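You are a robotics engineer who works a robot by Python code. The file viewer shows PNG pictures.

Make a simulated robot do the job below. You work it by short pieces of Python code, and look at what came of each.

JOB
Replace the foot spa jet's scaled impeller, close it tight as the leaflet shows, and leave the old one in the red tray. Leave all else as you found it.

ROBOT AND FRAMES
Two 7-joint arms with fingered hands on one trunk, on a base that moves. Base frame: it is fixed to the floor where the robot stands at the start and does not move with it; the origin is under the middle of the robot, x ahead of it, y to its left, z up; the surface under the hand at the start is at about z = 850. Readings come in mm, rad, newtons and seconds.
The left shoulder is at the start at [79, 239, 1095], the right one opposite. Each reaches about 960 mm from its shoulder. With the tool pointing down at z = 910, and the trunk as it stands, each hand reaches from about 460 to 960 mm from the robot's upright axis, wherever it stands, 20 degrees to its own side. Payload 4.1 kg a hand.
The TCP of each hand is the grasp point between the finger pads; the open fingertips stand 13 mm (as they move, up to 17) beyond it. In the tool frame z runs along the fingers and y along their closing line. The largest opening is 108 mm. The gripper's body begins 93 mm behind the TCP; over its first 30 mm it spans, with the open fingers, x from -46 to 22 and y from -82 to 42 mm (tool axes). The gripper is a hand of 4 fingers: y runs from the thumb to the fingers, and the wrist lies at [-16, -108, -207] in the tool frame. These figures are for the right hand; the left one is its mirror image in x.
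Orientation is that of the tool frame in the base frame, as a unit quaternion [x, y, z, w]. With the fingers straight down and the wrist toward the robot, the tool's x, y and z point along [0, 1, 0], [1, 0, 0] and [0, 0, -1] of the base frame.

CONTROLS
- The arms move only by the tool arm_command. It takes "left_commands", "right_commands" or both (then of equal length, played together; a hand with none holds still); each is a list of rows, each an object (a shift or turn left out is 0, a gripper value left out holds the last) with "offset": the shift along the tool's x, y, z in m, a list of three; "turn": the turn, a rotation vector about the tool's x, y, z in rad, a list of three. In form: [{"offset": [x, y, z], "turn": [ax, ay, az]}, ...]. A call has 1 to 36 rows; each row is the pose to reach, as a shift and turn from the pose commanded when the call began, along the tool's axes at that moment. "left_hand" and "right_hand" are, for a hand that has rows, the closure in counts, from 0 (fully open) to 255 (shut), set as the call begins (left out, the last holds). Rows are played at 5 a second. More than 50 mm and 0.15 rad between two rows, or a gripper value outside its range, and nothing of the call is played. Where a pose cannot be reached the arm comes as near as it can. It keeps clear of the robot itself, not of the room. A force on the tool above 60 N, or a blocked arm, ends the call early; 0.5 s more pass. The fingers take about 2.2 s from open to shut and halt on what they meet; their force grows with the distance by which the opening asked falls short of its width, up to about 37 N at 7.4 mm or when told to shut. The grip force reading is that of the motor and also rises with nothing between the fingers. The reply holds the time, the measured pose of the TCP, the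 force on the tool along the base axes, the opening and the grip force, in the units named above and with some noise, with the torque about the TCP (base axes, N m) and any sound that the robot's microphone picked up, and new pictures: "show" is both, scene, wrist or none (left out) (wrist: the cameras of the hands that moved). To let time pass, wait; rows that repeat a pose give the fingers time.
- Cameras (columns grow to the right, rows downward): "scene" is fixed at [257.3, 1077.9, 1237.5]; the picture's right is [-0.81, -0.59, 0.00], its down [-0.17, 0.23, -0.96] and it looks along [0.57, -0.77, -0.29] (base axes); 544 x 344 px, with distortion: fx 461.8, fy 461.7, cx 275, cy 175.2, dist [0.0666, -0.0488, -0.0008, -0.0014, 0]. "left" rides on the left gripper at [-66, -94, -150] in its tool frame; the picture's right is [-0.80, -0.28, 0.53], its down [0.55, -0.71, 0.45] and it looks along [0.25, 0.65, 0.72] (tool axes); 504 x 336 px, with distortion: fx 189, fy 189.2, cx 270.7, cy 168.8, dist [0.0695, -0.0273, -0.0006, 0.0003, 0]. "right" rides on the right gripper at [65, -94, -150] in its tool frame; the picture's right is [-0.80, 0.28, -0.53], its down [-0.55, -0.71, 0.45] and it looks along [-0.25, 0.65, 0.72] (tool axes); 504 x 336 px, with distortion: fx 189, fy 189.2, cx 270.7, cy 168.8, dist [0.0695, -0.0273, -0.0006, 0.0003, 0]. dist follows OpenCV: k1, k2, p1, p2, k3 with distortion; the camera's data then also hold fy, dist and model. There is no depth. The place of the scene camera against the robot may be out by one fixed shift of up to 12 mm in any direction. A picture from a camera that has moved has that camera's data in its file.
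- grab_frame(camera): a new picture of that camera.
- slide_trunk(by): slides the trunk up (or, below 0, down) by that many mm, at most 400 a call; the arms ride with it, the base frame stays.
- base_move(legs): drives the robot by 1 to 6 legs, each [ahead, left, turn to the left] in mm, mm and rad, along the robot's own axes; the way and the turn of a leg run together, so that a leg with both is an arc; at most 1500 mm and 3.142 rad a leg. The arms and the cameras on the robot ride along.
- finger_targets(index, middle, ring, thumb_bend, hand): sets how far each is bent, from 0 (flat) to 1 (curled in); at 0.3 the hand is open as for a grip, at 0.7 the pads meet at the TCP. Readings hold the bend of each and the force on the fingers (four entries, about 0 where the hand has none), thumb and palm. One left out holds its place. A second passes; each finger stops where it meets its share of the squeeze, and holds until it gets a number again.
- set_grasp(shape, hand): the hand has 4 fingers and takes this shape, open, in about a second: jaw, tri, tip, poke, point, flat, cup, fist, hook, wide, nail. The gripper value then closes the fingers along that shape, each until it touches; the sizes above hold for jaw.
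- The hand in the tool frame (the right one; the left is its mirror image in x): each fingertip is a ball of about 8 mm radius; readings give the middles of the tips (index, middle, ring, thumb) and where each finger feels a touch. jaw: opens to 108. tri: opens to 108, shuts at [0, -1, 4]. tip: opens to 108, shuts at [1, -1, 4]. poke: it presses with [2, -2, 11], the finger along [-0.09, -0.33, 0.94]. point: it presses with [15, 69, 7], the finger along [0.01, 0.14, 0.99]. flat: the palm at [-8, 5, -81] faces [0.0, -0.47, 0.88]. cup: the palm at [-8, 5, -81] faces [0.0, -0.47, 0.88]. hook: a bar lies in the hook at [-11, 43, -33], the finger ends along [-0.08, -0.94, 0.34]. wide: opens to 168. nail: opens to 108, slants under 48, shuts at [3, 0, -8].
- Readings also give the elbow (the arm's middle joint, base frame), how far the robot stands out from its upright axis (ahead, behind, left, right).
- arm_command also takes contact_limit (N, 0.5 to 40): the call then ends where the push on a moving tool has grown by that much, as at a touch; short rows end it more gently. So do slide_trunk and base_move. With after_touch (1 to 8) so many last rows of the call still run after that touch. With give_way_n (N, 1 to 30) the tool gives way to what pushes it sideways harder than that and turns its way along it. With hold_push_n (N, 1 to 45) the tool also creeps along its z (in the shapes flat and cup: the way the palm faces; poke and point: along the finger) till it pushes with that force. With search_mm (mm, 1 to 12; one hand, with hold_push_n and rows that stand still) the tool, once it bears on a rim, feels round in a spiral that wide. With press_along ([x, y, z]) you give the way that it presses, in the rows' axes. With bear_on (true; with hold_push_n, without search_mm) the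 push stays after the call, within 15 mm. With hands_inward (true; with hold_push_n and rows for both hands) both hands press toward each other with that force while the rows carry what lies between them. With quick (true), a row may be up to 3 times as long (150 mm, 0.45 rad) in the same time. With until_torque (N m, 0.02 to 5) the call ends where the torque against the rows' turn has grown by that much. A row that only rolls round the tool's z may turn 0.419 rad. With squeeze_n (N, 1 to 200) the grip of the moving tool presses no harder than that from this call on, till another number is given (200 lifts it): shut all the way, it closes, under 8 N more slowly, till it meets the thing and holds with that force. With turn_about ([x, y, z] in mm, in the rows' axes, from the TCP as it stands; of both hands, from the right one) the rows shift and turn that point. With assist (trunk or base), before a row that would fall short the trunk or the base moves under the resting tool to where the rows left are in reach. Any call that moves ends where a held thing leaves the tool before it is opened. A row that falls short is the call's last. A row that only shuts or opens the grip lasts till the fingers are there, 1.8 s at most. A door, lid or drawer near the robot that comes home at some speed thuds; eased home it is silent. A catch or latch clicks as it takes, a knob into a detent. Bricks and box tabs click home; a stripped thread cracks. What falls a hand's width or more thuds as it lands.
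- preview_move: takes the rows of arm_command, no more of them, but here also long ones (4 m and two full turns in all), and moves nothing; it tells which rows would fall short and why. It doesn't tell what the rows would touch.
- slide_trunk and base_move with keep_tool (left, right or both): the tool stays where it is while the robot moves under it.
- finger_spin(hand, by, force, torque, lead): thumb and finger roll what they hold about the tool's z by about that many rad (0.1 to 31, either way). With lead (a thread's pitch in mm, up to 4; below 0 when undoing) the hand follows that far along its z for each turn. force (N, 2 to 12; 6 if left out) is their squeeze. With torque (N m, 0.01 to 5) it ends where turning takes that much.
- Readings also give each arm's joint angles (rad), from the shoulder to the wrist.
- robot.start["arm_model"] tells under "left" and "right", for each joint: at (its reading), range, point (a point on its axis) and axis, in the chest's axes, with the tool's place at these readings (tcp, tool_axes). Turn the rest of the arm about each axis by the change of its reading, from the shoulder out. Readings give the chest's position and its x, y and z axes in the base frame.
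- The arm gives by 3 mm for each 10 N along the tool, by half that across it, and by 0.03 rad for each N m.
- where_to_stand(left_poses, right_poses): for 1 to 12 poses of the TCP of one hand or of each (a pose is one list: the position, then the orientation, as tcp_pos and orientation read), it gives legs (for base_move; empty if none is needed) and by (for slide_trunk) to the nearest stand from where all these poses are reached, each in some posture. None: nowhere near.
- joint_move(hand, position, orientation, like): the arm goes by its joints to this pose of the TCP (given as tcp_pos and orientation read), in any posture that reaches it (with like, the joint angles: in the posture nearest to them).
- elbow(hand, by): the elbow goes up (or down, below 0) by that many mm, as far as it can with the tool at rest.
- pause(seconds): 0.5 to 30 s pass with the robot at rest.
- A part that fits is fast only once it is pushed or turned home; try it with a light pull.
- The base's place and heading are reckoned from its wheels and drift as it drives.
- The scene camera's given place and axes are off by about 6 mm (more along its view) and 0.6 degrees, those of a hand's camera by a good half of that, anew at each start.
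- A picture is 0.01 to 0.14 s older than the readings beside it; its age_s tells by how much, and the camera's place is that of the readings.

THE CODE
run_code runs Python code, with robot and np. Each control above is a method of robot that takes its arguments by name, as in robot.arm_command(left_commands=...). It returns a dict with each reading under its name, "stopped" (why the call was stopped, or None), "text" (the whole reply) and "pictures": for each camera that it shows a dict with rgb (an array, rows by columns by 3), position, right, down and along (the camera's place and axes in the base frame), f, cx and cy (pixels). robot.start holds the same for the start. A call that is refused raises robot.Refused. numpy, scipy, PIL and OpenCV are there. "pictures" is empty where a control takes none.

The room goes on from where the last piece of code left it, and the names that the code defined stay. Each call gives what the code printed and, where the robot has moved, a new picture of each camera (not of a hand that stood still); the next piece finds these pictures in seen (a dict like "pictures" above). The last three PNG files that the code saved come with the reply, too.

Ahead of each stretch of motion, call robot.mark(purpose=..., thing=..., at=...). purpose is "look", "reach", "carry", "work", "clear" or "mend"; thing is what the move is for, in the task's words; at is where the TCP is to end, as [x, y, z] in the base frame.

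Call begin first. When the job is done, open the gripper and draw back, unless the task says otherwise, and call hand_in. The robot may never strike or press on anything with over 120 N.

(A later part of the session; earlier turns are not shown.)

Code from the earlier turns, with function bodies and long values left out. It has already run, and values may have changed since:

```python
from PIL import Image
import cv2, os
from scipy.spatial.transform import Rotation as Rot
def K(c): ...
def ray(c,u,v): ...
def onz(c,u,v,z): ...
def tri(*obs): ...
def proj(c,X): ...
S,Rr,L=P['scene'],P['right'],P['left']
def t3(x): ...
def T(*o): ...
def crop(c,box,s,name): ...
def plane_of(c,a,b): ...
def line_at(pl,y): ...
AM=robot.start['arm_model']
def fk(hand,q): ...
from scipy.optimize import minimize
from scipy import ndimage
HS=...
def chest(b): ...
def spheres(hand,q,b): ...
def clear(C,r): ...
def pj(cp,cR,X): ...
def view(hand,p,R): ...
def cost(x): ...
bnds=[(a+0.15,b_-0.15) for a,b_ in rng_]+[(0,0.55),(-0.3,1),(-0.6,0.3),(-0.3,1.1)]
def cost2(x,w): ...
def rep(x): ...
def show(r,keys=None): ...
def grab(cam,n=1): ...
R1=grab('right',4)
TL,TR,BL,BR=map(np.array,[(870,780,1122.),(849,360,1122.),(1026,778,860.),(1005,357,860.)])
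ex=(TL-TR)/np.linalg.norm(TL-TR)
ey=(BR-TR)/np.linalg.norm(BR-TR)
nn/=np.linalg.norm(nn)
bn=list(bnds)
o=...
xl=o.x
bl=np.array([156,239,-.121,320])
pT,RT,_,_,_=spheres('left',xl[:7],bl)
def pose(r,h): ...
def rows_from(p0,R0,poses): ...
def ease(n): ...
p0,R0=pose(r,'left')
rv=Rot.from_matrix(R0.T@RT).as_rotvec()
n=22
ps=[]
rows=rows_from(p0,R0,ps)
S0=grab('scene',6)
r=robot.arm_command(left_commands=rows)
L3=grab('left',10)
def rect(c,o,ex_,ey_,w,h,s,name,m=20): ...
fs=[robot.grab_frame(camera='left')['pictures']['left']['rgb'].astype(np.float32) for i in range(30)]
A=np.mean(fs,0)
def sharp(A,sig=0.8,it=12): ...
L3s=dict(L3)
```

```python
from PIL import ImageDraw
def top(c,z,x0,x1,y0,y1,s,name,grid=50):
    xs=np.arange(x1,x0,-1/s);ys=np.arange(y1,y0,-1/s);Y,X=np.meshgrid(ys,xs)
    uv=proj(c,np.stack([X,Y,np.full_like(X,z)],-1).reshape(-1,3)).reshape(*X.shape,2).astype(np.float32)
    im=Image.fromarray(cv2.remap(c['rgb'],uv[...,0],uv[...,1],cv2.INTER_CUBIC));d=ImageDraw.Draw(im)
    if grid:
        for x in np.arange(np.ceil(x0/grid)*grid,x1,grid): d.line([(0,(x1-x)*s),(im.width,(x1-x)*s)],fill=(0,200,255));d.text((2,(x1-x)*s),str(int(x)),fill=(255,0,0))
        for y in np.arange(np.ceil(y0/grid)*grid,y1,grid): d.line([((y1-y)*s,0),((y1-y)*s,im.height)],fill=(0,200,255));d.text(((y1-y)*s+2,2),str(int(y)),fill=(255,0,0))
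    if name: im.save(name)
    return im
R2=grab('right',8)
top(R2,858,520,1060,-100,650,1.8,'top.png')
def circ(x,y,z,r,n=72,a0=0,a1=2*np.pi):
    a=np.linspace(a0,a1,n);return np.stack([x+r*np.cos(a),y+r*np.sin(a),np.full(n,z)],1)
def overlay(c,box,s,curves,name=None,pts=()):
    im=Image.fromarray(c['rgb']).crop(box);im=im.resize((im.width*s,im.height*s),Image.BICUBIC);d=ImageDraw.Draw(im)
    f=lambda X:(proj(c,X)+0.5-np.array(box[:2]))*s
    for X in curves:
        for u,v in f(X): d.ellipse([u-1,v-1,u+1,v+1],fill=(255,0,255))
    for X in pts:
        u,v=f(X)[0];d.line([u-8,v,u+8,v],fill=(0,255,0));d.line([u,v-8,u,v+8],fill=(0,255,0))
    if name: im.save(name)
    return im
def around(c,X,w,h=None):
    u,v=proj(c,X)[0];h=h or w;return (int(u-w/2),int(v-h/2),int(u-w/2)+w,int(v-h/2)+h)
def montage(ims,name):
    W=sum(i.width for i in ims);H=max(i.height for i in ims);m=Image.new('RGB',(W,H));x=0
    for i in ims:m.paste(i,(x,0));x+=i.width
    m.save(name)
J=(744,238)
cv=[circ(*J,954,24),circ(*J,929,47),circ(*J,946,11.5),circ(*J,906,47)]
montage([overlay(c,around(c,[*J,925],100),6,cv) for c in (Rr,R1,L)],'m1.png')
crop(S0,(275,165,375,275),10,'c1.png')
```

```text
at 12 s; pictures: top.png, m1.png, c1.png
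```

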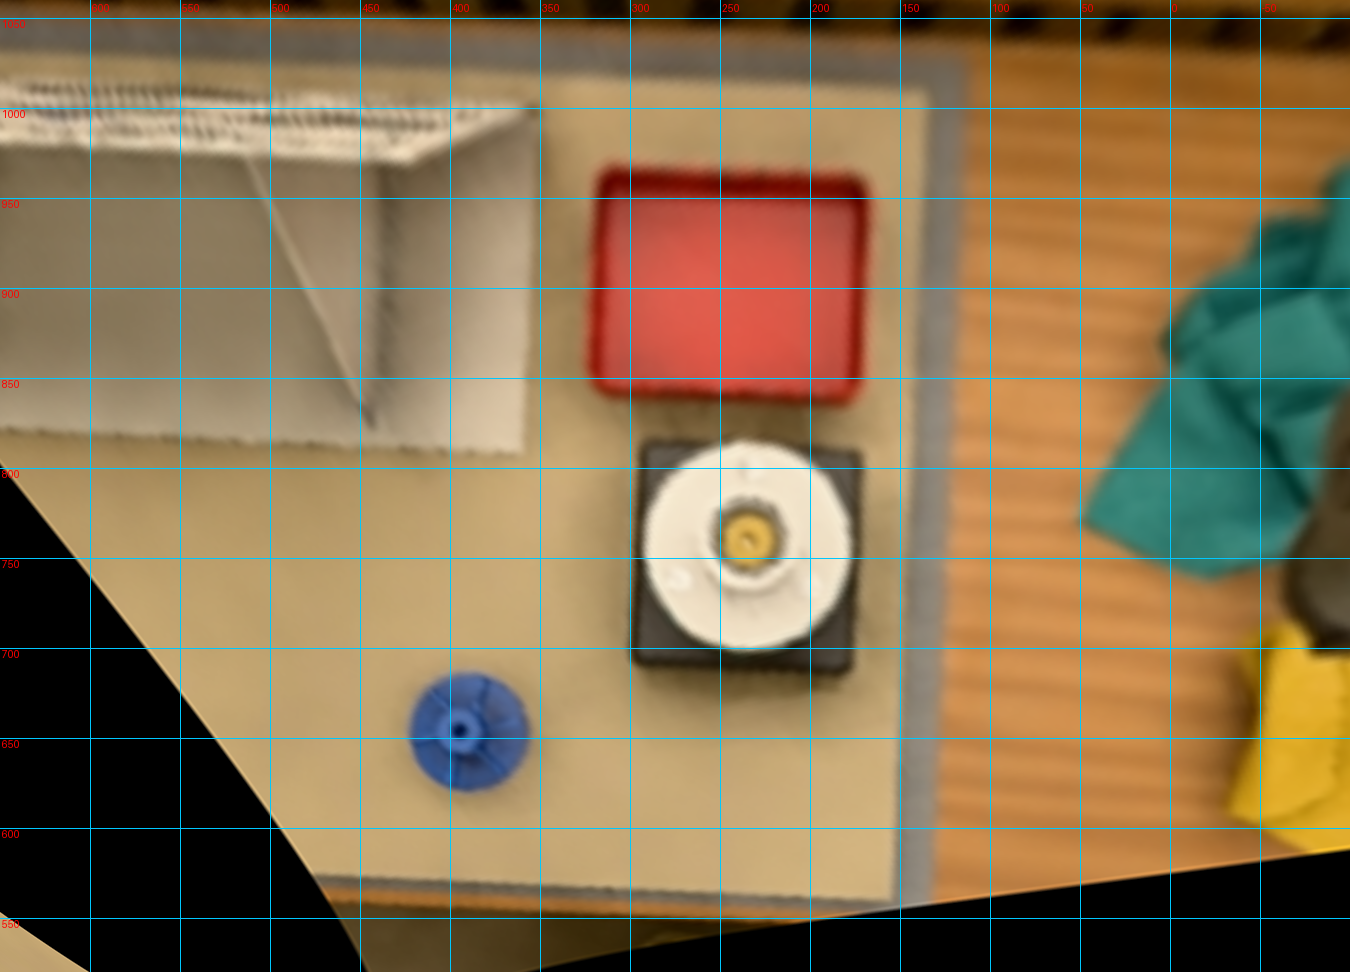

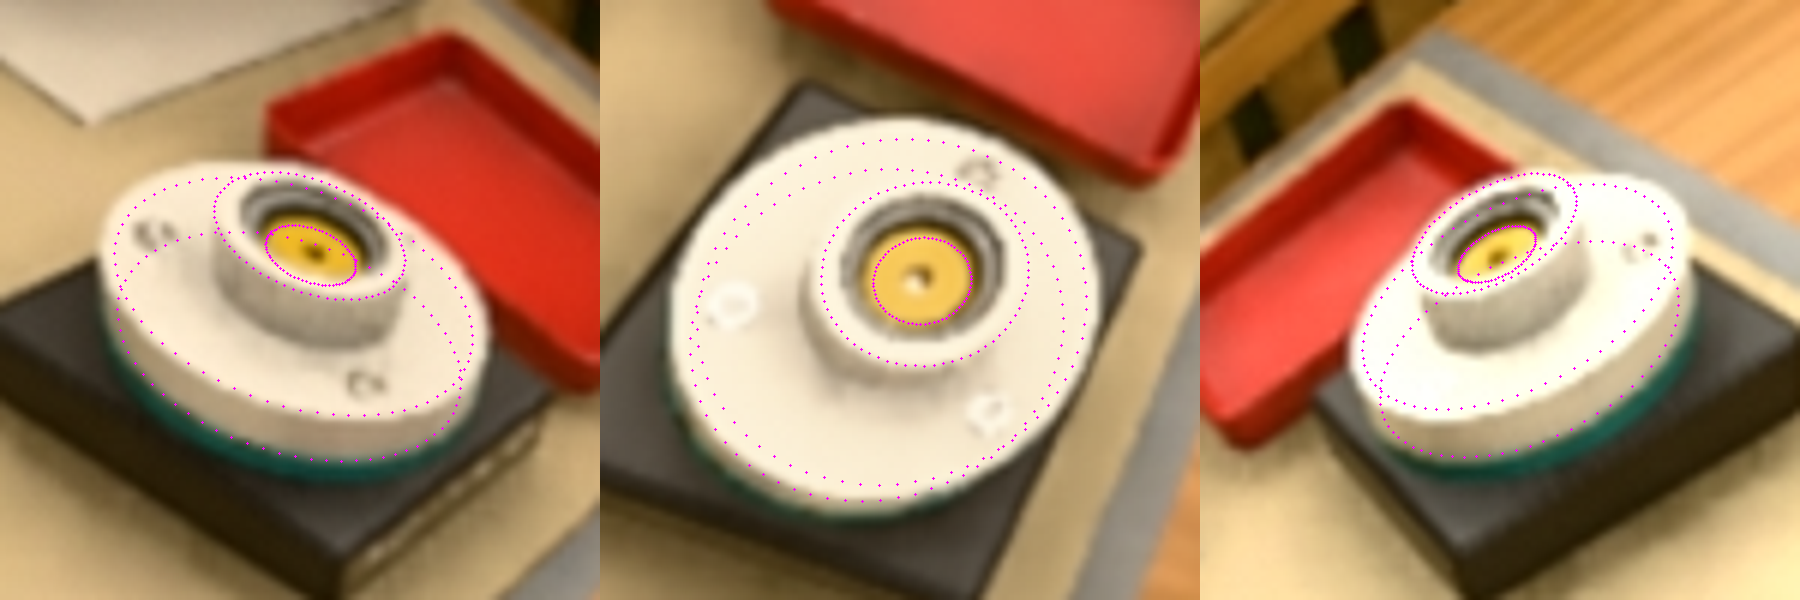

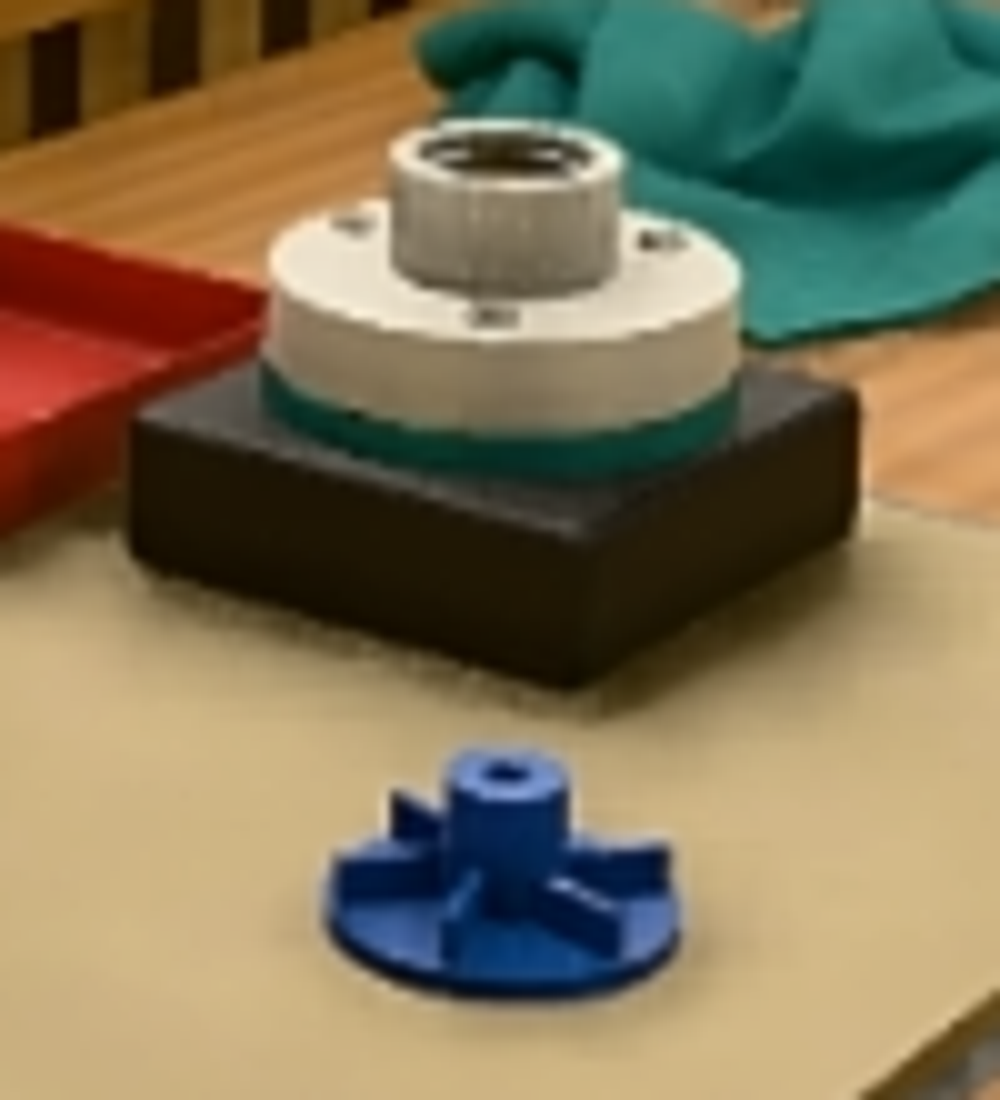

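```python
def Rdown(psi): # tool y heading psi, z down
    y=np.array([np.cos(psi),np.sin(psi),0]);z=np.array([0,0,-1.]);return np.stack([np.cross(y,z),y,z],1)
def ik(hand,p,R,b,qi):
    rg=np.array(AM[hand]['range'])
    def f(q):
        pp,RR,_=fk(hand,q);Rb,tb=chest(b)
        return np.sum((Rb@pp+tb-p)**2)/1e3+30*np.sum(Rot.from_matrix((Rb@RR).T@R).as_rotvec()**2)+1e-3*np.sum((q-qi)**2)
    o=minimize(f,qi,bounds=[(a+.08,b_-.08) for a,b_ in rg],method='L-BFGS-B');return o.x,o.fun
qr=np.array(AM['right']['at'])
for tz in (100,170,240):
    b=np.array([156,239,-.121,tz])
    for n,p,psi in [('jet',(744,238,935),0.4),('jet-',(744,238,935),-0.6),('jet+',(744,238,935),1.4),('tray',(895,243,885),0.4),('cap',(655,540,900),0.8),('blue',(654,390,885),0.6)]:
        q,f=ik('right',np.array(p,float),Rdown(psi),b,qr);print(tz,n,q,round(f,3))
pl_,Rl_=pose(r,'left')
pP=np.array([640,740,1420.]);RP=Rdown(-0.1)
rv=Rot.from_matrix(Rl_.T@RP).as_rotvec();ps=[]
for s in ease(22):
    p=pl_+(pP-pl_)*s;p[2]=pl_[2]+(pP[2]-pl_[2])*(1-(1-s)**2)
    ps.append((p,Rl_@Rot.from_rotvec(rv*s).as_matrix()))
rowsL=rows_from(pl_,Rl_,ps);print(robot.preview_move(left_commands=rowsL)['text'])
print([round(clear(HS[:,:3]@R.T+p,HS[:,3])[0]) for p,R in ps])
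```

```text
100 jet [ 1.48  0.61 -1.36  1.72 -2.13  1.09 -2.09] 0.001
100 jet- [ 1.62  0.35 -1.44  1.54 -2.09  1.67 -1.15] 0.001
100 jet+ [ 1.98  0.56 -2.17  1.7  -1.57  0.04 -2.92] 2.802
100 tray [ 1.42  0.39 -1.36  1.04 -1.94  0.85 -2.6 ] 0.002
100 cap [ 1.66 -0.08 -1.44  1.19 -2.02  0.91 -2.27] 0.002
100 blue [ 1.52  0.25 -1.43  1.67 -2.25  1.11 -1.96] 0.001
170 jet [ 1.4   0.56 -1.43  1.68 -2.25  1.02 -2.05] 0.001
170 jet- [ 1.44  0.3  -1.41  1.51 -2.27  1.69 -1.17] 0.001
170 jet+ [ 1.99  0.37 -2.41  1.6  -1.55 -0.23 -2.86] 2.033
170 tray [ 1.35  0.33 -1.42  0.95 -1.96  0.74 -2.61] 0.003
170 cap [ 1.47 -0.14 -1.43  1.13 -2.19  0.91 -2.32] 0.002
170 blue [ 1.42  0.2  -1.51  1.61 -2.37  1.05 -1.93] 0.001
240 jet [ 1.31  0.5  -1.49  1.61 -2.36  0.95 -2.01] 0.001
240 jet- [ 1.41  0.24 -1.55  1.42 -2.29  1.55 -1.1 ] 0.002
240 jet+ [ 1.85  0.25 -2.29  1.39 -2.76 -0.3  -1.65] 0.007
240 tray [ 1.26  0.24 -1.44  0.79 -1.97  0.63 -2.68] 0.004
240 cap [ 1.45 -0.21 -1.6   0.99 -2.16  0.75 -2.27] 0.003
240 blue [ 1.31  0.14 -1.58  1.5  -2.48  0.98 -1.92] 0.002
every row is in reach
left fingertips at the last pose, as now bent (base frame): [[699.0, 726.0, 1415.0], [702.0, 744.0, 1415.0], [704.0, 762.0, 1419.0], [579.0, 753.0, 1417.0]]
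[64, 77, 91, 107, 124, 141, 159, 176, 193, 209, 224, 239, 253, 265, 277, 287, 297, 305, 312, 319, 324, 328]
at 12 s; pictures: scene
```

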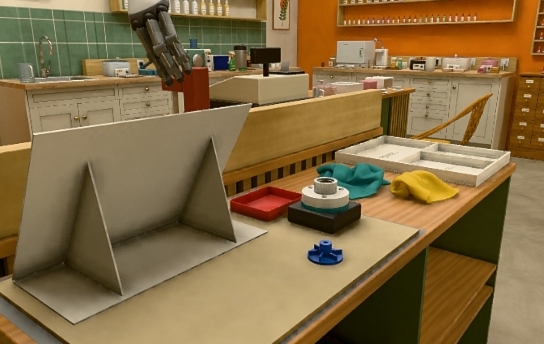

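```python
robot.mark(purpose='clear',thing='leaflet',at=[640,740,1420])
r=robot.arm_command(left_commands=rowsL);show(r,['left'])
robot.mark(purpose='reach',thing="jet's cap",at=[744,238,944])
r=robot.slide_trunk(by=-150);show(r)
R3=grab('right',6)
r=robot.set_grasp(shape='tip',hand='right');print(r['text'])
```

```text
stopped None
time 17.0
left_tcp_pos [639.3, 740.2, 1419.0]
left_orientation [0.742, 0.67, 0.002, 0.002]
left_wrist_force [-1.1, 0.6, -0.2]
left_ft_torque [0.01, 0.02, 0.01]
left_opening 107.8
left_grip_force 0.1
left_joint angles [2.129, 2.272, -1.684, 2.224, 1.695, -1.318, 0.407]
left_elbow [219.7, 833.6, 1487.9]
robot x, y, heading [155.4, 241.8, -0.117]
chest position [164.1, 242.9, 1411.8]
stopped None
time 19.4
left_tcp_pos [636.6, 738.4, 1269.9]
left_orientation [0.741, 0.671, 0.002, 0.001]
left_wrist_force [0.8, -0.9, 1.4]
left_ft_torque [0.0, 0.01, 0.01]
left_opening 107.8
left_grip_force 0.0
left_joint angles [2.169, 2.276, -1.716, 2.225, 1.684, -1.332, 0.414]
left_elbow [221.6, 838.8, 1335.2]
right_tcp_pos [718.3, 173.1, 1279.3]
right_orientation [0.749, 0.663, -0.001, 0.0]
right_wrist_force [0.0, 0.4, -0.3]
right_ft_torque [0.0, 0.02, 0.01]
right_opening 107.9
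right_grip_force 0.0
right_joint angles [1.822, 0.773, -1.075, 1.731, -1.801, 1.689, -1.826]
right_elbow [543.7, -150.8, 1433.9]
robot x, y, heading [155.4, 241.8, -0.117]
chest position [163.3, 241.1, 1264.4]
time: 20.4
left_tcp_pos: [637.7, 739.3, 1267.8]
left_orientation: [0.741, 0.671, 0.002, 0.001]
left_wrist_force: [-0.5, -0.6, 0.4]
left_ft_torque: [-0.01, -0.01, 0.02]
left_opening: 107.8
left_grip_force: 0.0
left_shape: jaw
left_bend: [0.3, 0.3, 0.3, 0.3]
left_finger forces: [0.1, 0.2, 0.1, 0.0, 0.0, 0.0]
left_fingertips: [[-9.4, 60.7, 4.3], [10.4, 62.0, 3.4], [27.1, 62.1, 0.3], [6.9, -61.7, 2.1]]
left_joint angles: [2.168, 2.276, -1.719, 2.225, 1.682, -1.33, 0.412]
left_elbow: [222.0, 834.0, 1336.0]
right_tcp_pos: [717.7, 173.6, 1277.6]
right_orientation: [0.749, 0.663, -0.001, 0.0]
right_wrist_force: [0.3, 1.3, 0.1]
right_ft_torque: [-0.03, 0.01, 0.0]
right_opening: 103.8
right_grip_force: 0.1
right_shape: tip
right_bend: [0.32, 0.92, 0.92, 0.31]
right_finger forces: [0.1, 0.0, 0.0, 0.1, 0.1, 0.2]
right_fingertips: [[-0.7, 56.8, 4.0], [-8.6, -3.2, -49.4], [-27.6, -7.4, -53.7], [-6.8, -60.5, 1.5]]
right_joint angles: [1.822, 0.773, -1.075, 1.731, -1.801, 1.689, -1.824]
right_elbow: [543.7, -150.8, 1433.9]
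trunk travel left (down, up): [-770.0, 170.0]
robot x, y, heading: [155.4, 241.8, -0.117]
stands out: [630.0, 289.0, 675.0, 409.0]
chest position: [163.6, 241.2, 1264.4]
chest axes: [[0.9926, -0.1215, -0.0029], [0.1215, 0.9926, -0.0018], [0.0031, 0.0015, 1.0]]
at 20 s; pictures: scene, right, left
```

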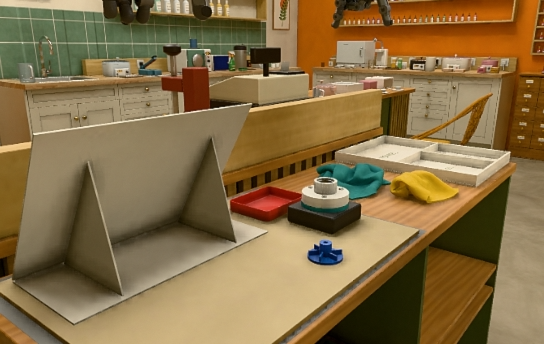

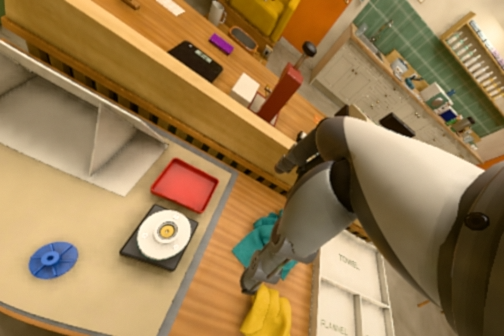

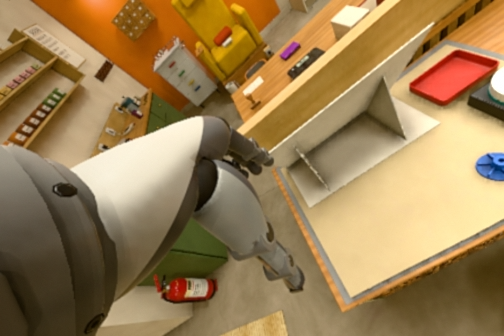

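```python
cs=[robot.grab_frame(camera='right')['pictures']['right'] for i in range(6)]
print(np.array([c['position'] for c in cs]))
def path(p0,R0,wps,step=38,dth=0.12,smooth=True):
    """smooth rows through waypoints [(p,R)]"""
    Ps=[p0]+[np.array(w[0],float) for w in wps];Rs=[R0]+[w[1] for w in wps]
    seg=[max(np.linalg.norm(Ps[i+1]-Ps[i])/step,Rot.from_matrix(Rs[i].T@Rs[i+1]).magnitude()/dth,1e-3) for i in range(len(wps))]
    Tt=np.concatenate([[0],np.cumsum(seg)]);n=max(1,int(np.ceil(Tt[-1]*(1.25 if smooth else 1))))
    out=[]
    for t in (ease(n) if smooth else np.arange(1,n+1)/n)*Tt[-1]:
        i=min(np.searchsorted(Tt,t-1e-9)-1,len(seg)-1);i=max(i,0);s=(t-Tt[i])/seg[i]
        out.append((Ps[i]*(1-s)+Ps[i+1]*s,Rs[i]@Rot.from_rotvec(Rot.from_matrix(Rs[i].T@Rs[i+1]).as_rotvec()*s).as_matrix()))
    return out
last=r
def brief(r):
    p,R=pose(r,'right')
    print('t',r['time'],'stop',r['stopped'],'| tcp',p,'psi %.3f'%np.arctan2(R[1,1],R[0,1]),'z',R[:,2].round(3).tolist(),'| F',r['right_wrist_force'],'T',r['right_ft_torque'],'open',r['right_opening'],'grip',r['right_grip_force'],'ff',r['right_finger forces'],'tips',r['right_fingertips'][0],r['right_fingertips'][3])
    known=('time','left_','right_','trunk travel','robot x','stands out','chest')
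    for l in r['text'].split('\n'):
        if not l.startswith(known) or l.startswith('right_touch') : print('   >>',l)
def go(wps,hand=None,step=38,smooth=True,extra=0,**kw):
    global last
    p0,R0=pose(last,'right');ps=path(p0,R0,wps,step=step,smooth=smooth);ps+=[ps[-1]]*extra
    if hand is not None: kw['right_hand']=int(hand)
    last=robot.arm_command(right_commands=rows_from(p0,R0,ps),**kw);brief(last);return last
PSI=0.1;RW=Rdown(PSI)
robot.mark(purpose='reach',thing="jet's cap",at=[744,238,944])
go([((744,238,1040),RW),((744,238,990),RW)],hand=75)
R4=grab('right',8);S4=grab('scene',6)
J=(744,238);cv=[circ(*J,954,25.5),circ(*J,928,51.5),circ(*J,946,13)]
p,R=pose(last,'right');tips=[p+R@np.array(last['right_fingertips'][i]) for i in (0,3)]
overlay(R4,(150,110,370,310),6,cv,'c1.png',pts=tips+[p]);overlay(S4,(270,110,380,240),8,cv,'c2.png',pts=tips+[p]);
```

```text
[[ 633.3  251.4 1429.7]
 [ 633.3  251.4 1429.7]
 [ 633.3  251.4 1429.7]
 [ 633.3  251.4 1429.7]
 [ 633.3  251.4 1429.7]
 [ 633.3  251.4 1429.7]]
t 23.5 stop None | tcp [744.2 237.5 992.1] psi 0.099 z [0.0, 0.0, -1.0] | F [0.0, -0.1, -0.3] T [-0.01, 0.0, -0.01] open 79.7 grip 0.2 ff [0.1, 0.0, 0.0, 0.0, 0.0, 0.0] tips [0.0, 46.4, 4.8] [-4.6, -45.0, 2.3]
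   >> right joints allow a turn about the tool's z of: [5.236, -0.873]
at 24 s; pictures: scene, right, c1.png, c2.png
```

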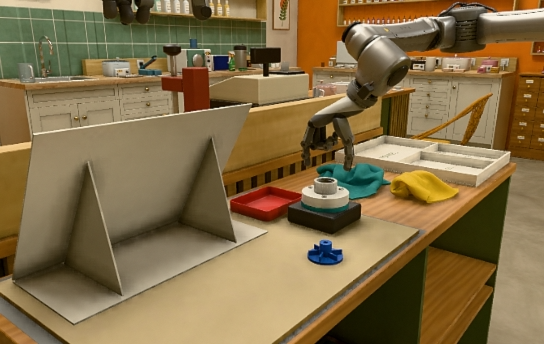

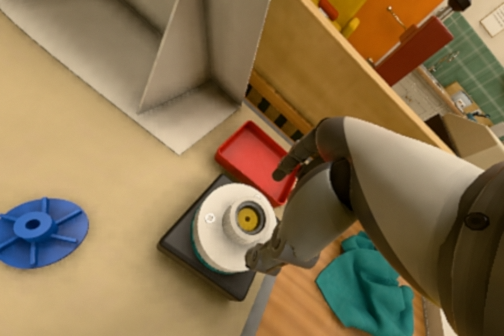

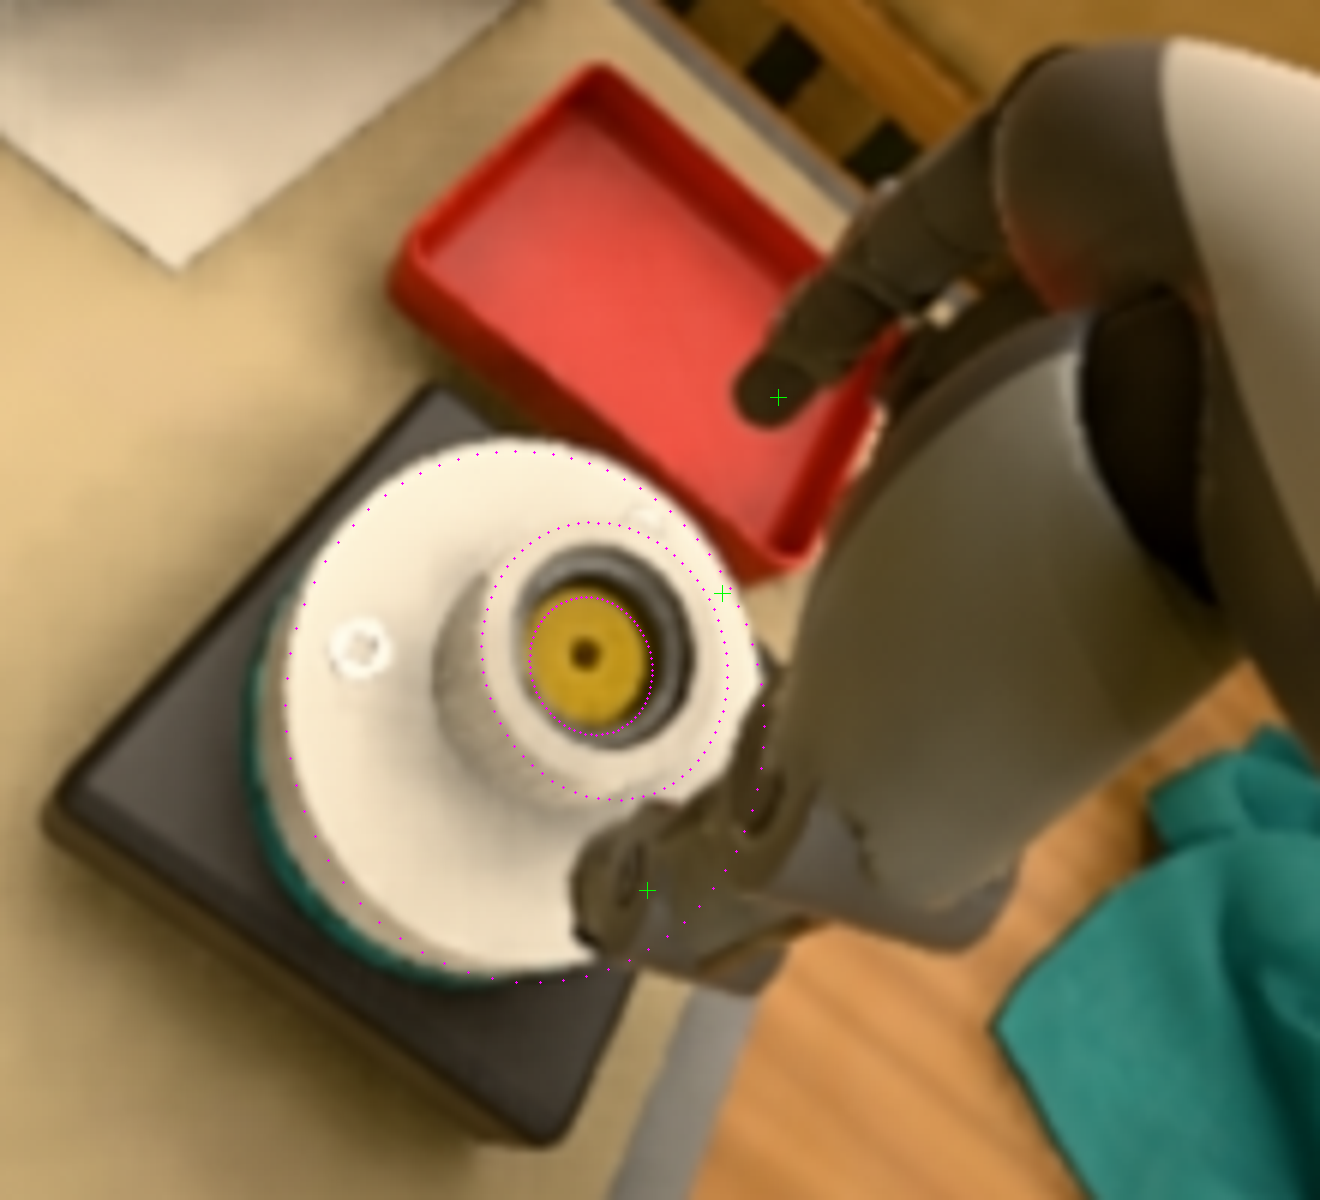

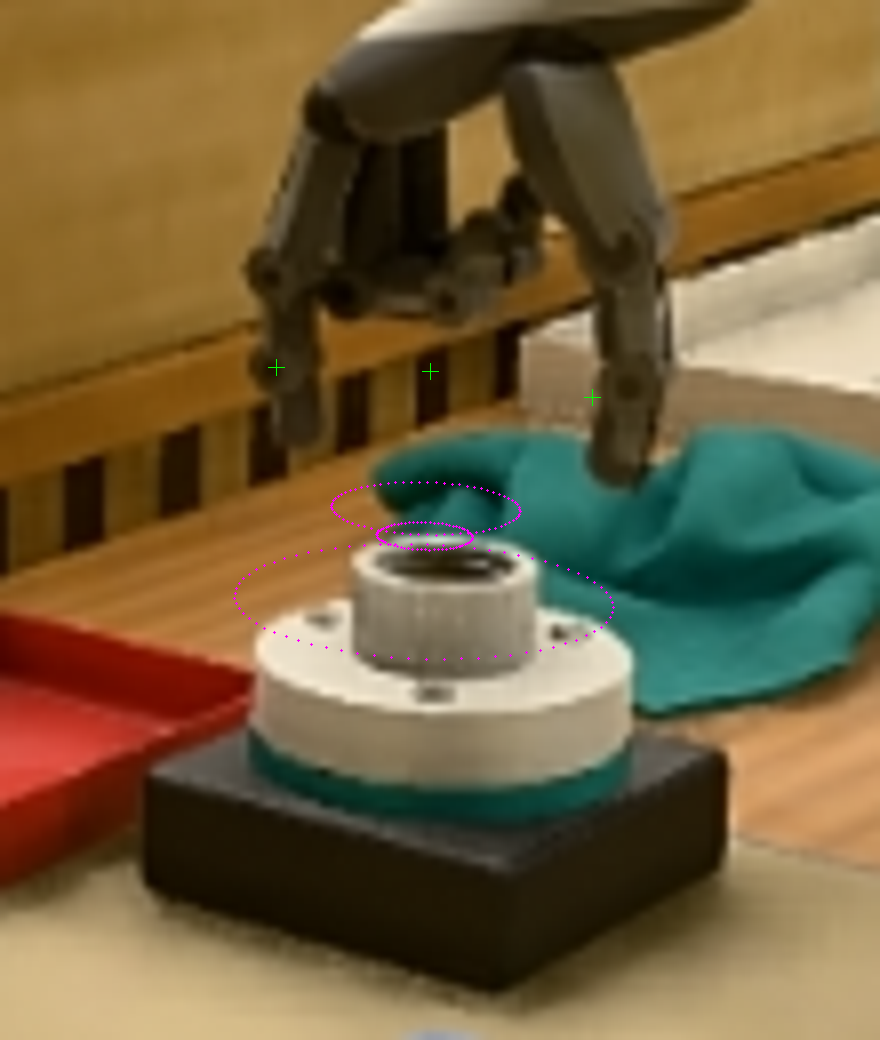

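```python
from scipy.optimize import least_squares
def blob(c,uv,rad,fn,it=3):
    im=c['rgb'].astype(float);W=fn(im);u,v=uv
    yy,xx=np.mgrid[:im.shape[0],:im.shape[1]]
    for i in range(it):
        m=((xx-u)**2+(yy-v)**2<=rad**2);w=W[m];w=np.clip(w-np.percentile(w,55),0,None);u=(w*xx[m]).sum()/w.sum();v=(w*yy[m]).sum()/w.sum()
    return np.array([u,v])
def yellow_c(c,X,rad):
    im=c['rgb'].astype(float);u,v=proj(c,X)[0];yy,xx=np.mgrid[:im.shape[0],:im.shape[1]]
    m=((xx-u)**2+(yy-v)**2<=rad**2)&((im[...,0]-im[...,2])/(im[...,0]+1)>0.5)&(im[...,0]>130)
    m=ndimage.binary_fill_holes(m);return np.array([xx[m].mean(),yy[m].mean()])
views=dict(Rr=Rr,R1=R1,R2=R2,R3=R3,R4=R4)
obs={}
ims=[]
for n,c in views.items():
    d=np.linalg.norm(c['position']-[654,390,890]);k=189/d
    obs[n,'blue']=blob(c,proj(c,[654,390.5,890])[0],max(2.5,9*k),lambda im:-im[...,2])
    d=np.linalg.norm(c['position']-[744,238,946]);k=189/d
    obs[n,'pin']=yellow_c(c,[744,238,946],19*k) if n!='Rr' else blob(c,proj(c,[744,238,946])[0],2.5,lambda im:-im[...,0])
    print(n,obs[n,'blue']-proj(c,[654,390.5,890])[0],obs[n,'pin']-proj(c,[744,238,946])[0])
    ims.append(overlay(c,around(c,[806,363,861],24),12,[],pts=[[806,363,861]]))
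    print(around(c,[806,363,861],24))
montage(ims,'m1.png')
overlay(R4,(262,158,300,196),20,[],'c1.png',pts=tips);
```

```text
Rr [ 0.94 -0.19] [ 0.61 -0.29]
(98, 55, 122, 79)
R1 [-2.12  0.34] [-0.8  -0.35]
(110, 153, 134, 177)
R2 [0.74 0.55] [0.44 0.14]
(110, 201, 134, 225)
R3 [0.34 0.16] [ 0.21 -0.44]
(110, 185, 134, 209)
R4 [-2.07 -1.21] [-1.47 -0.96]
(165, 143, 189, 167)
at 24 s; pictures: m1.png, c1.png
```

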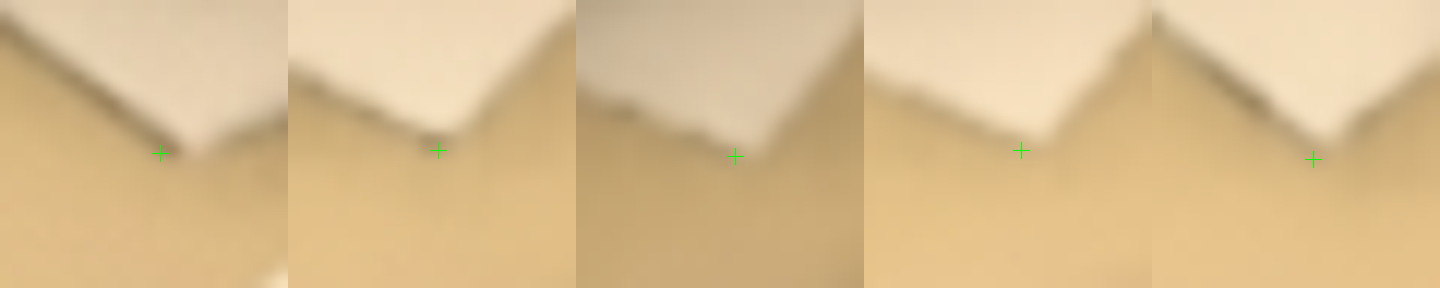

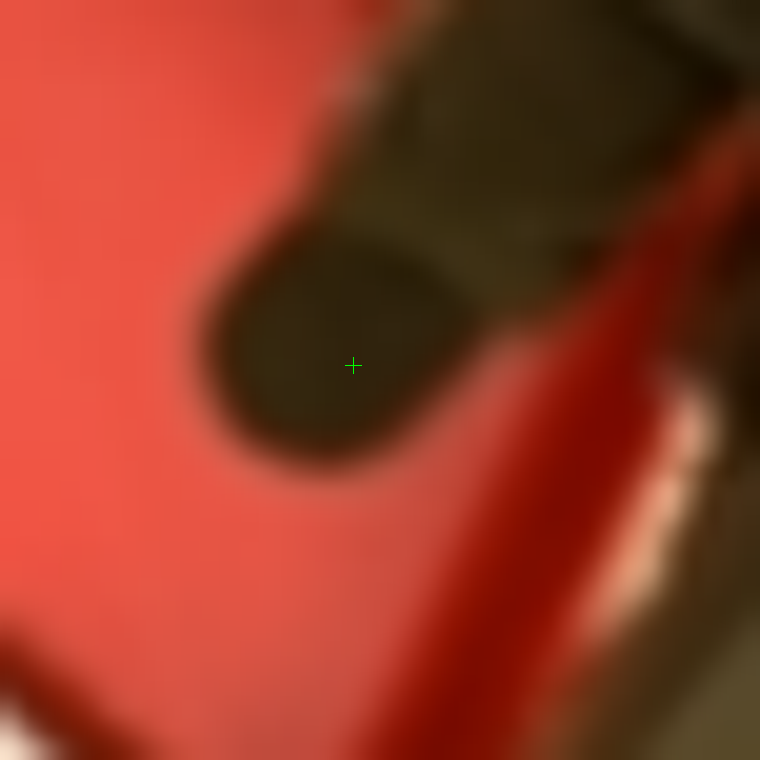

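```python
for n,(u,v),o in [('Rr',(195,157),(98,55)),('R1',(160,143),(110,153)),('R2',(179,157),(110,201)),('R3',(176,148),(110,185)),('R4',(178,152),(165,143))]:
    obs[n,'corner']=np.array([u,v])/12+o-0.5
def corr(c,w):
    B=np.stack([c['right'],c['down'],c['along']],1);U,_,Vt=np.linalg.svd(B);B=U@Vt
    d=dict(c);d['position']=c['position']+B@w[:3];B=B@Rot.from_rotvec(w[3:6]).as_matrix();d['right'],d['down'],d['along']=B.T;return d
tipobs=[(R4,tips[0],np.array([325,345])/20+(262,158)-0.5)]
def resid(x):
    w=x[:6];pts=dict(pin=x[6:9],blue=x[9:12],corner=x[12:15]);od=x[15:18];out=[w[:3]/3*0.35,w[3:]/0.006*0.35,od/np.array([3,3,.004])*0.35]
    for (n,k),uv in obs.items():
        X=pts[k]
        if n=='Rr':X=Rot.from_euler('z',od[2]).apply(X)+[od[0],od[1],0]
        out.append(proj(corr(views[n],w),X)[0]-uv)
    for c,X,uv in tipobs: out.append(proj(corr(c,w),X)[0]-uv)
    return np.concatenate(out)
o=least_squares(resid,np.array([0,0,0,0,0,0,744,238,946,654,390,890,806,363,861,0,0,0.]),x_scale=[1,1,1,.003,.003,.003]+[1]*11+[.002])
print(o.x[:3],o.x[3:6]*1e3,o.x[6:15].reshape(3,3),o.x[15:]);print(o.fun[9:].reshape(-1,2).T)
print(np.sqrt(np.diag(np.linalg.inv(o.jac.T@o.jac)))*0.35)
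WC=o.x[:6]
```

```text
[2.16 0.16 1.28] [-3.89 -2.15 10.96] [[744.96 238.51 945.5 ]
 [655.57 391.9  891.54]
 [809.36 361.11 862.07]] [ 2.92 -0.37 -0.  ]
[[ 0.24 -0.09  0.62 -0.11 -0.19  0.03 -0.41 -0.21 -0.34  0.27 -0.35  0.41  0.04  0.01 -0.14  0.09]
 [-0.1   0.25 -0.28  0.01 -0.22 -0.12  0.11  0.35  0.21 -0.25  0.02  0.2  -0.12 -0.04 -0.16  0.11]]
[0.5  0.71 2.24 0.   0.   0.   1.68 0.77 2.28 1.58 1.06 2.47 1.97 0.92 2.65 1.37 2.05 0.  ]
at 24 s; pictures: none, as the robot has not moved
```

```python
AX=np.array([745,238.5])
def at_axis(z,psi,off=(-1,0),c=None):
    R=Rdown(psi);c=AX if c is None else c
    return (np.array([c[0],c[1],z])-R@np.array([off[0],off[1],0]),R)
robot.mark(purpose='reach',thing="jet's cap",at=[745,239,946])
go([at_axis(972,-0.35),at_axis(945,-0.35)],step=20)
R5=corr(grab('right',4),WC)
go([pose(last,'right')],hand=255,squeeze_n=25,smooth=False,extra=1)
R6=corr(grab('right',4),WC)
cv=[circ(*AX,954,25.5),circ(*AX,928,51.5),circ(*AX,946,13)]
p,R=pose(last,'right');tips=[p+R@np.array(last['right_fingertips'][i]) for i in (0,3)]
overlay(R6,(170,110,370,310),6,cv,'c1.png',pts=tips+[p]);print(last['text'])
```

```text
t 25.4 stop None | tcp [744.  239.9 946.5] psi -0.348 z [-0.002, -0.004, -1.0] | F [0.8, 0.2, -0.6] T [0.03, 0.0, 0.0] open 79.7 grip 0.0 ff [0.1, 0.1, 0.0, 0.0, 0.0, 0.1] tips [0.0, 46.4, 4.8] [-4.6, -45.0, 2.3]
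   >> right joints allow a turn about the tool's z of: [4.887, -1.222]
t 28.5 stop None | tcp [743.4 238.9 944.5] psi -0.348 z [-0.002, -0.004, -1.0] | F [-1.2, -2.6, 0.0] T [-0.04, 0.05, -0.06] open 40.4 grip 24.7 ff [23.2, 0.1, 0.0, 0.1, 23.2, 0.0] tips [1.7, 28.9, 3.7] [-1.8, -28.0, 3.2]
   >> right_touch: [[1.3, 24.9, 3.3], -, -, [-2.6, -23.0, 3.0]]
   >> right joints allow a turn about the tool's z of: [4.887, -1.222]
time: 28.5
left_tcp_pos: [637.8, 739.1, 1267.7]
left_orientation: [0.741, 0.671, 0.002, 0.001]
left_wrist_force: [0.4, 0.6, 0.7]
left_mean force: [-0.04, 0.18, 0.03]
left_ft_torque: [-0.03, 0.01, -0.01]
left_opening: 107.8
left_grip_force: 0.0
left_shape: jaw
left_bend: [0.3, 0.3, 0.3, 0.3]
left_finger forces: [0.0, 0.0, 0.0, 0.1, 0.0, 0.0]
left_fingertips: [[-9.4, 60.7, 4.3], [10.4, 62.0, 3.4], [27.1, 62.1, 0.3], [6.9, -61.7, 2.1]]
left_joint angles: [2.171, 2.271, -1.709, 2.22, 1.689, -1.34, 0.412]
left_elbow: [225.3, 834.4, 1330.6]
right_tcp_pos: [743.4, 238.9, 944.5]
right_orientation: [0.819, 0.574, -0.002, 0.001]
right_wrist_force: [-1.2, -2.6, 0.0]
right_mean force: [0.14, -0.4, -0.09]
right_ft_torque: [-0.04, 0.05, -0.06]
right_opening: 40.4
right_grip_force: 24.7
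right_shape: tip
right_bend: [0.54, 0.98, 1.0, 0.55]
right_finger forces: [23.2, 0.1, 0.0, 0.1, 23.2, 0.0]
right_fingertips: [[1.7, 28.9, 3.7], [-9.0, -2.9, -58.4], [-27.2, -7.2, -66.7], [-1.8, -28.0, 3.2]]
right_touch: [[1.3, 24.9, 3.3], -, -, [-2.6, -23.0, 3.0]]
right_joint angles: [1.435, 0.38, -1.382, 1.625, -2.32, 1.585, -1.36]
right_elbow: [600.2, -63.8, 1235.7]
right joints allow a turn about the tool's z of: [4.887, -1.222]
trunk travel left (down, up): [-770.0, 170.0]
robot x, y, heading: [155.4, 241.8, -0.117]
stands out: [637.0, 289.0, 676.0, 321.0]
chest position: [164.5, 241.6, 1260.5]
chest axes: [[0.9926, -0.1216, -0.0031], [0.1216, 0.9926, -0.002], [0.0033, 0.0016, 1.0]]
at 28 s; pictures: scene, right, c1.png
```

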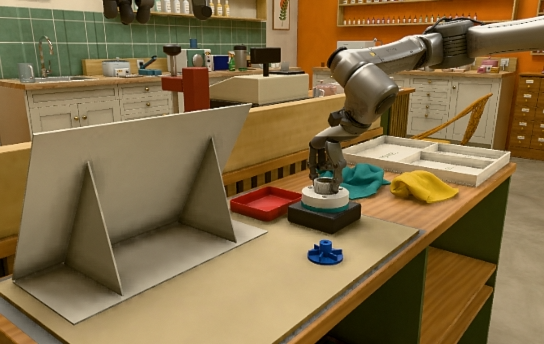

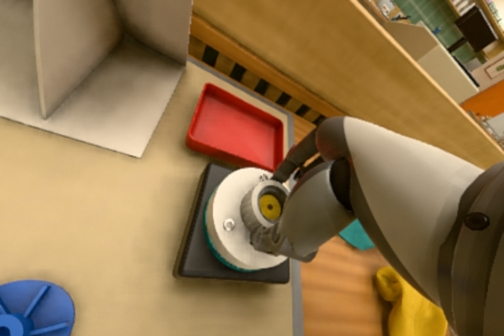

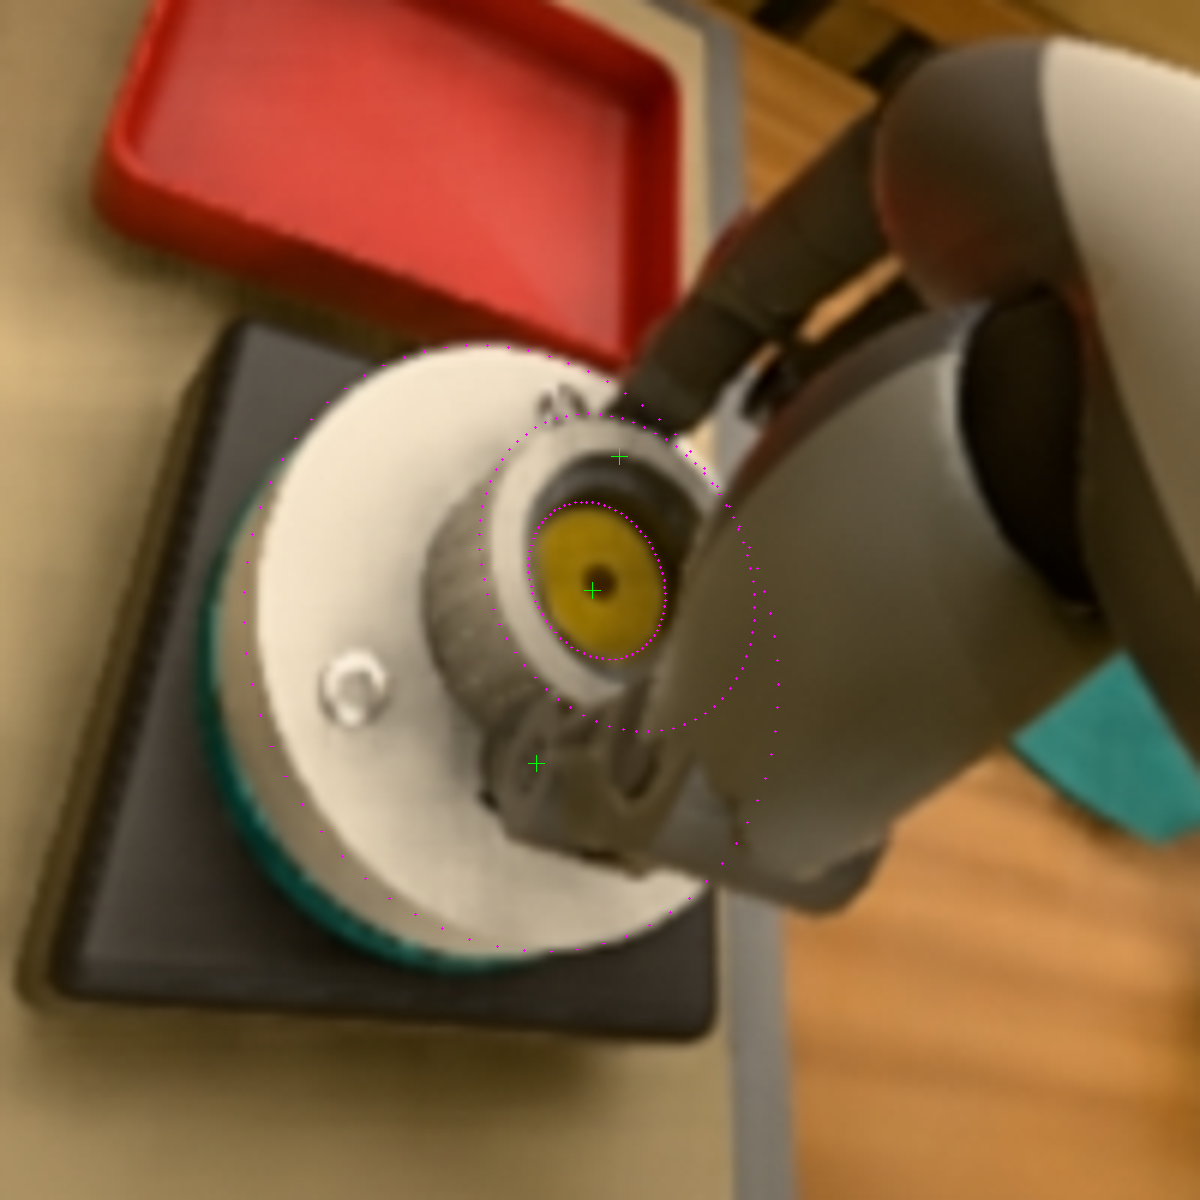

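```python
def rel(rows,**kw):
    global last
    last=robot.arm_command(right_commands=[dict(offset=[a/1000 for a in r_[:3]],turn=[0,0,r_[3] if len(r_)>3 else 0]) for r_ in rows],**kw);brief(last);return last
robot.mark(purpose='work',thing="jet's cap",at=[744,239,945])
for i in range(3):
    rel([(0,0,0,-0.035),(0,0,0,-0.07)],until_torque=0.6)
    if last['stopped'] or abs(last['right_ft_torque'][2])>0.7:break
R7=corr(grab('right',4),WC)
montage([top(c,891,670,820,160,310,5,None) for c in (R6,R7)],'m1.png')
montage([top(c,928,670,820,160,310,5,None) for c in (R6,R7)],'m2.png')
```

```text
t 29.4 stop None | tcp [743.3 238.9 944.4] psi -0.284 z [-0.003, -0.002, -1.0] | F [-1.7, -2.4, 0.0] T [-0.04, 0.0, -0.06] open 40.4 grip 24.9 ff [23.5, 0.1, 0.0, 0.1, 24.5, 0.0] tips [1.7, 28.9, 3.7] [-1.8, -28.0, 3.2]
   >> right_touch: [[2.4, 25.3, 4.3], -, -, [-3.0, -22.2, 3.9]]
   >> right joints allow a turn about the tool's z of: [4.887, -1.222]
t 30.3 stop None | tcp [743.2 238.8 944.5] psi -0.211 z [0.003, -0.0, -1.0] | F [-0.9, -2.4, 0.9] T [0.02, 0.08, -0.06] open 39.7 grip 25.0 ff [23.5, 0.0, 0.1, 0.0, 24.7, 0.0] tips [1.7, 28.9, 3.7] [-1.8, -28.0, 3.2]
   >> right_touch: [[1.2, 25.7, 4.0], -, -, [-1.6, -22.9, 2.5]]
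   >> right joints allow a turn about the tool's z of: [4.887, -1.047]
t 31.0 stop None | tcp [743.2 238.6 944.5] psi -0.140 z [-0.0, -0.003, -1.0] | F [-1.5, -0.2, -0.1] T [-0.01, 0.01, -0.05] open 39.7 grip 24.5 ff [23.4, 0.1, 0.0, 0.0, 24.9, 0.0] tips [1.7, 28.9, 3.7] [-1.8, -28.0, 3.2]
   >> right_touch: [[2.2, 25.5, 4.3], -, -, [-2.4, -22.5, 3.2]]
   >> right joints allow a turn about the tool's z of: [5.061, -1.047]
at 31 s; pictures: scene, right, m1.png, m2.png
```

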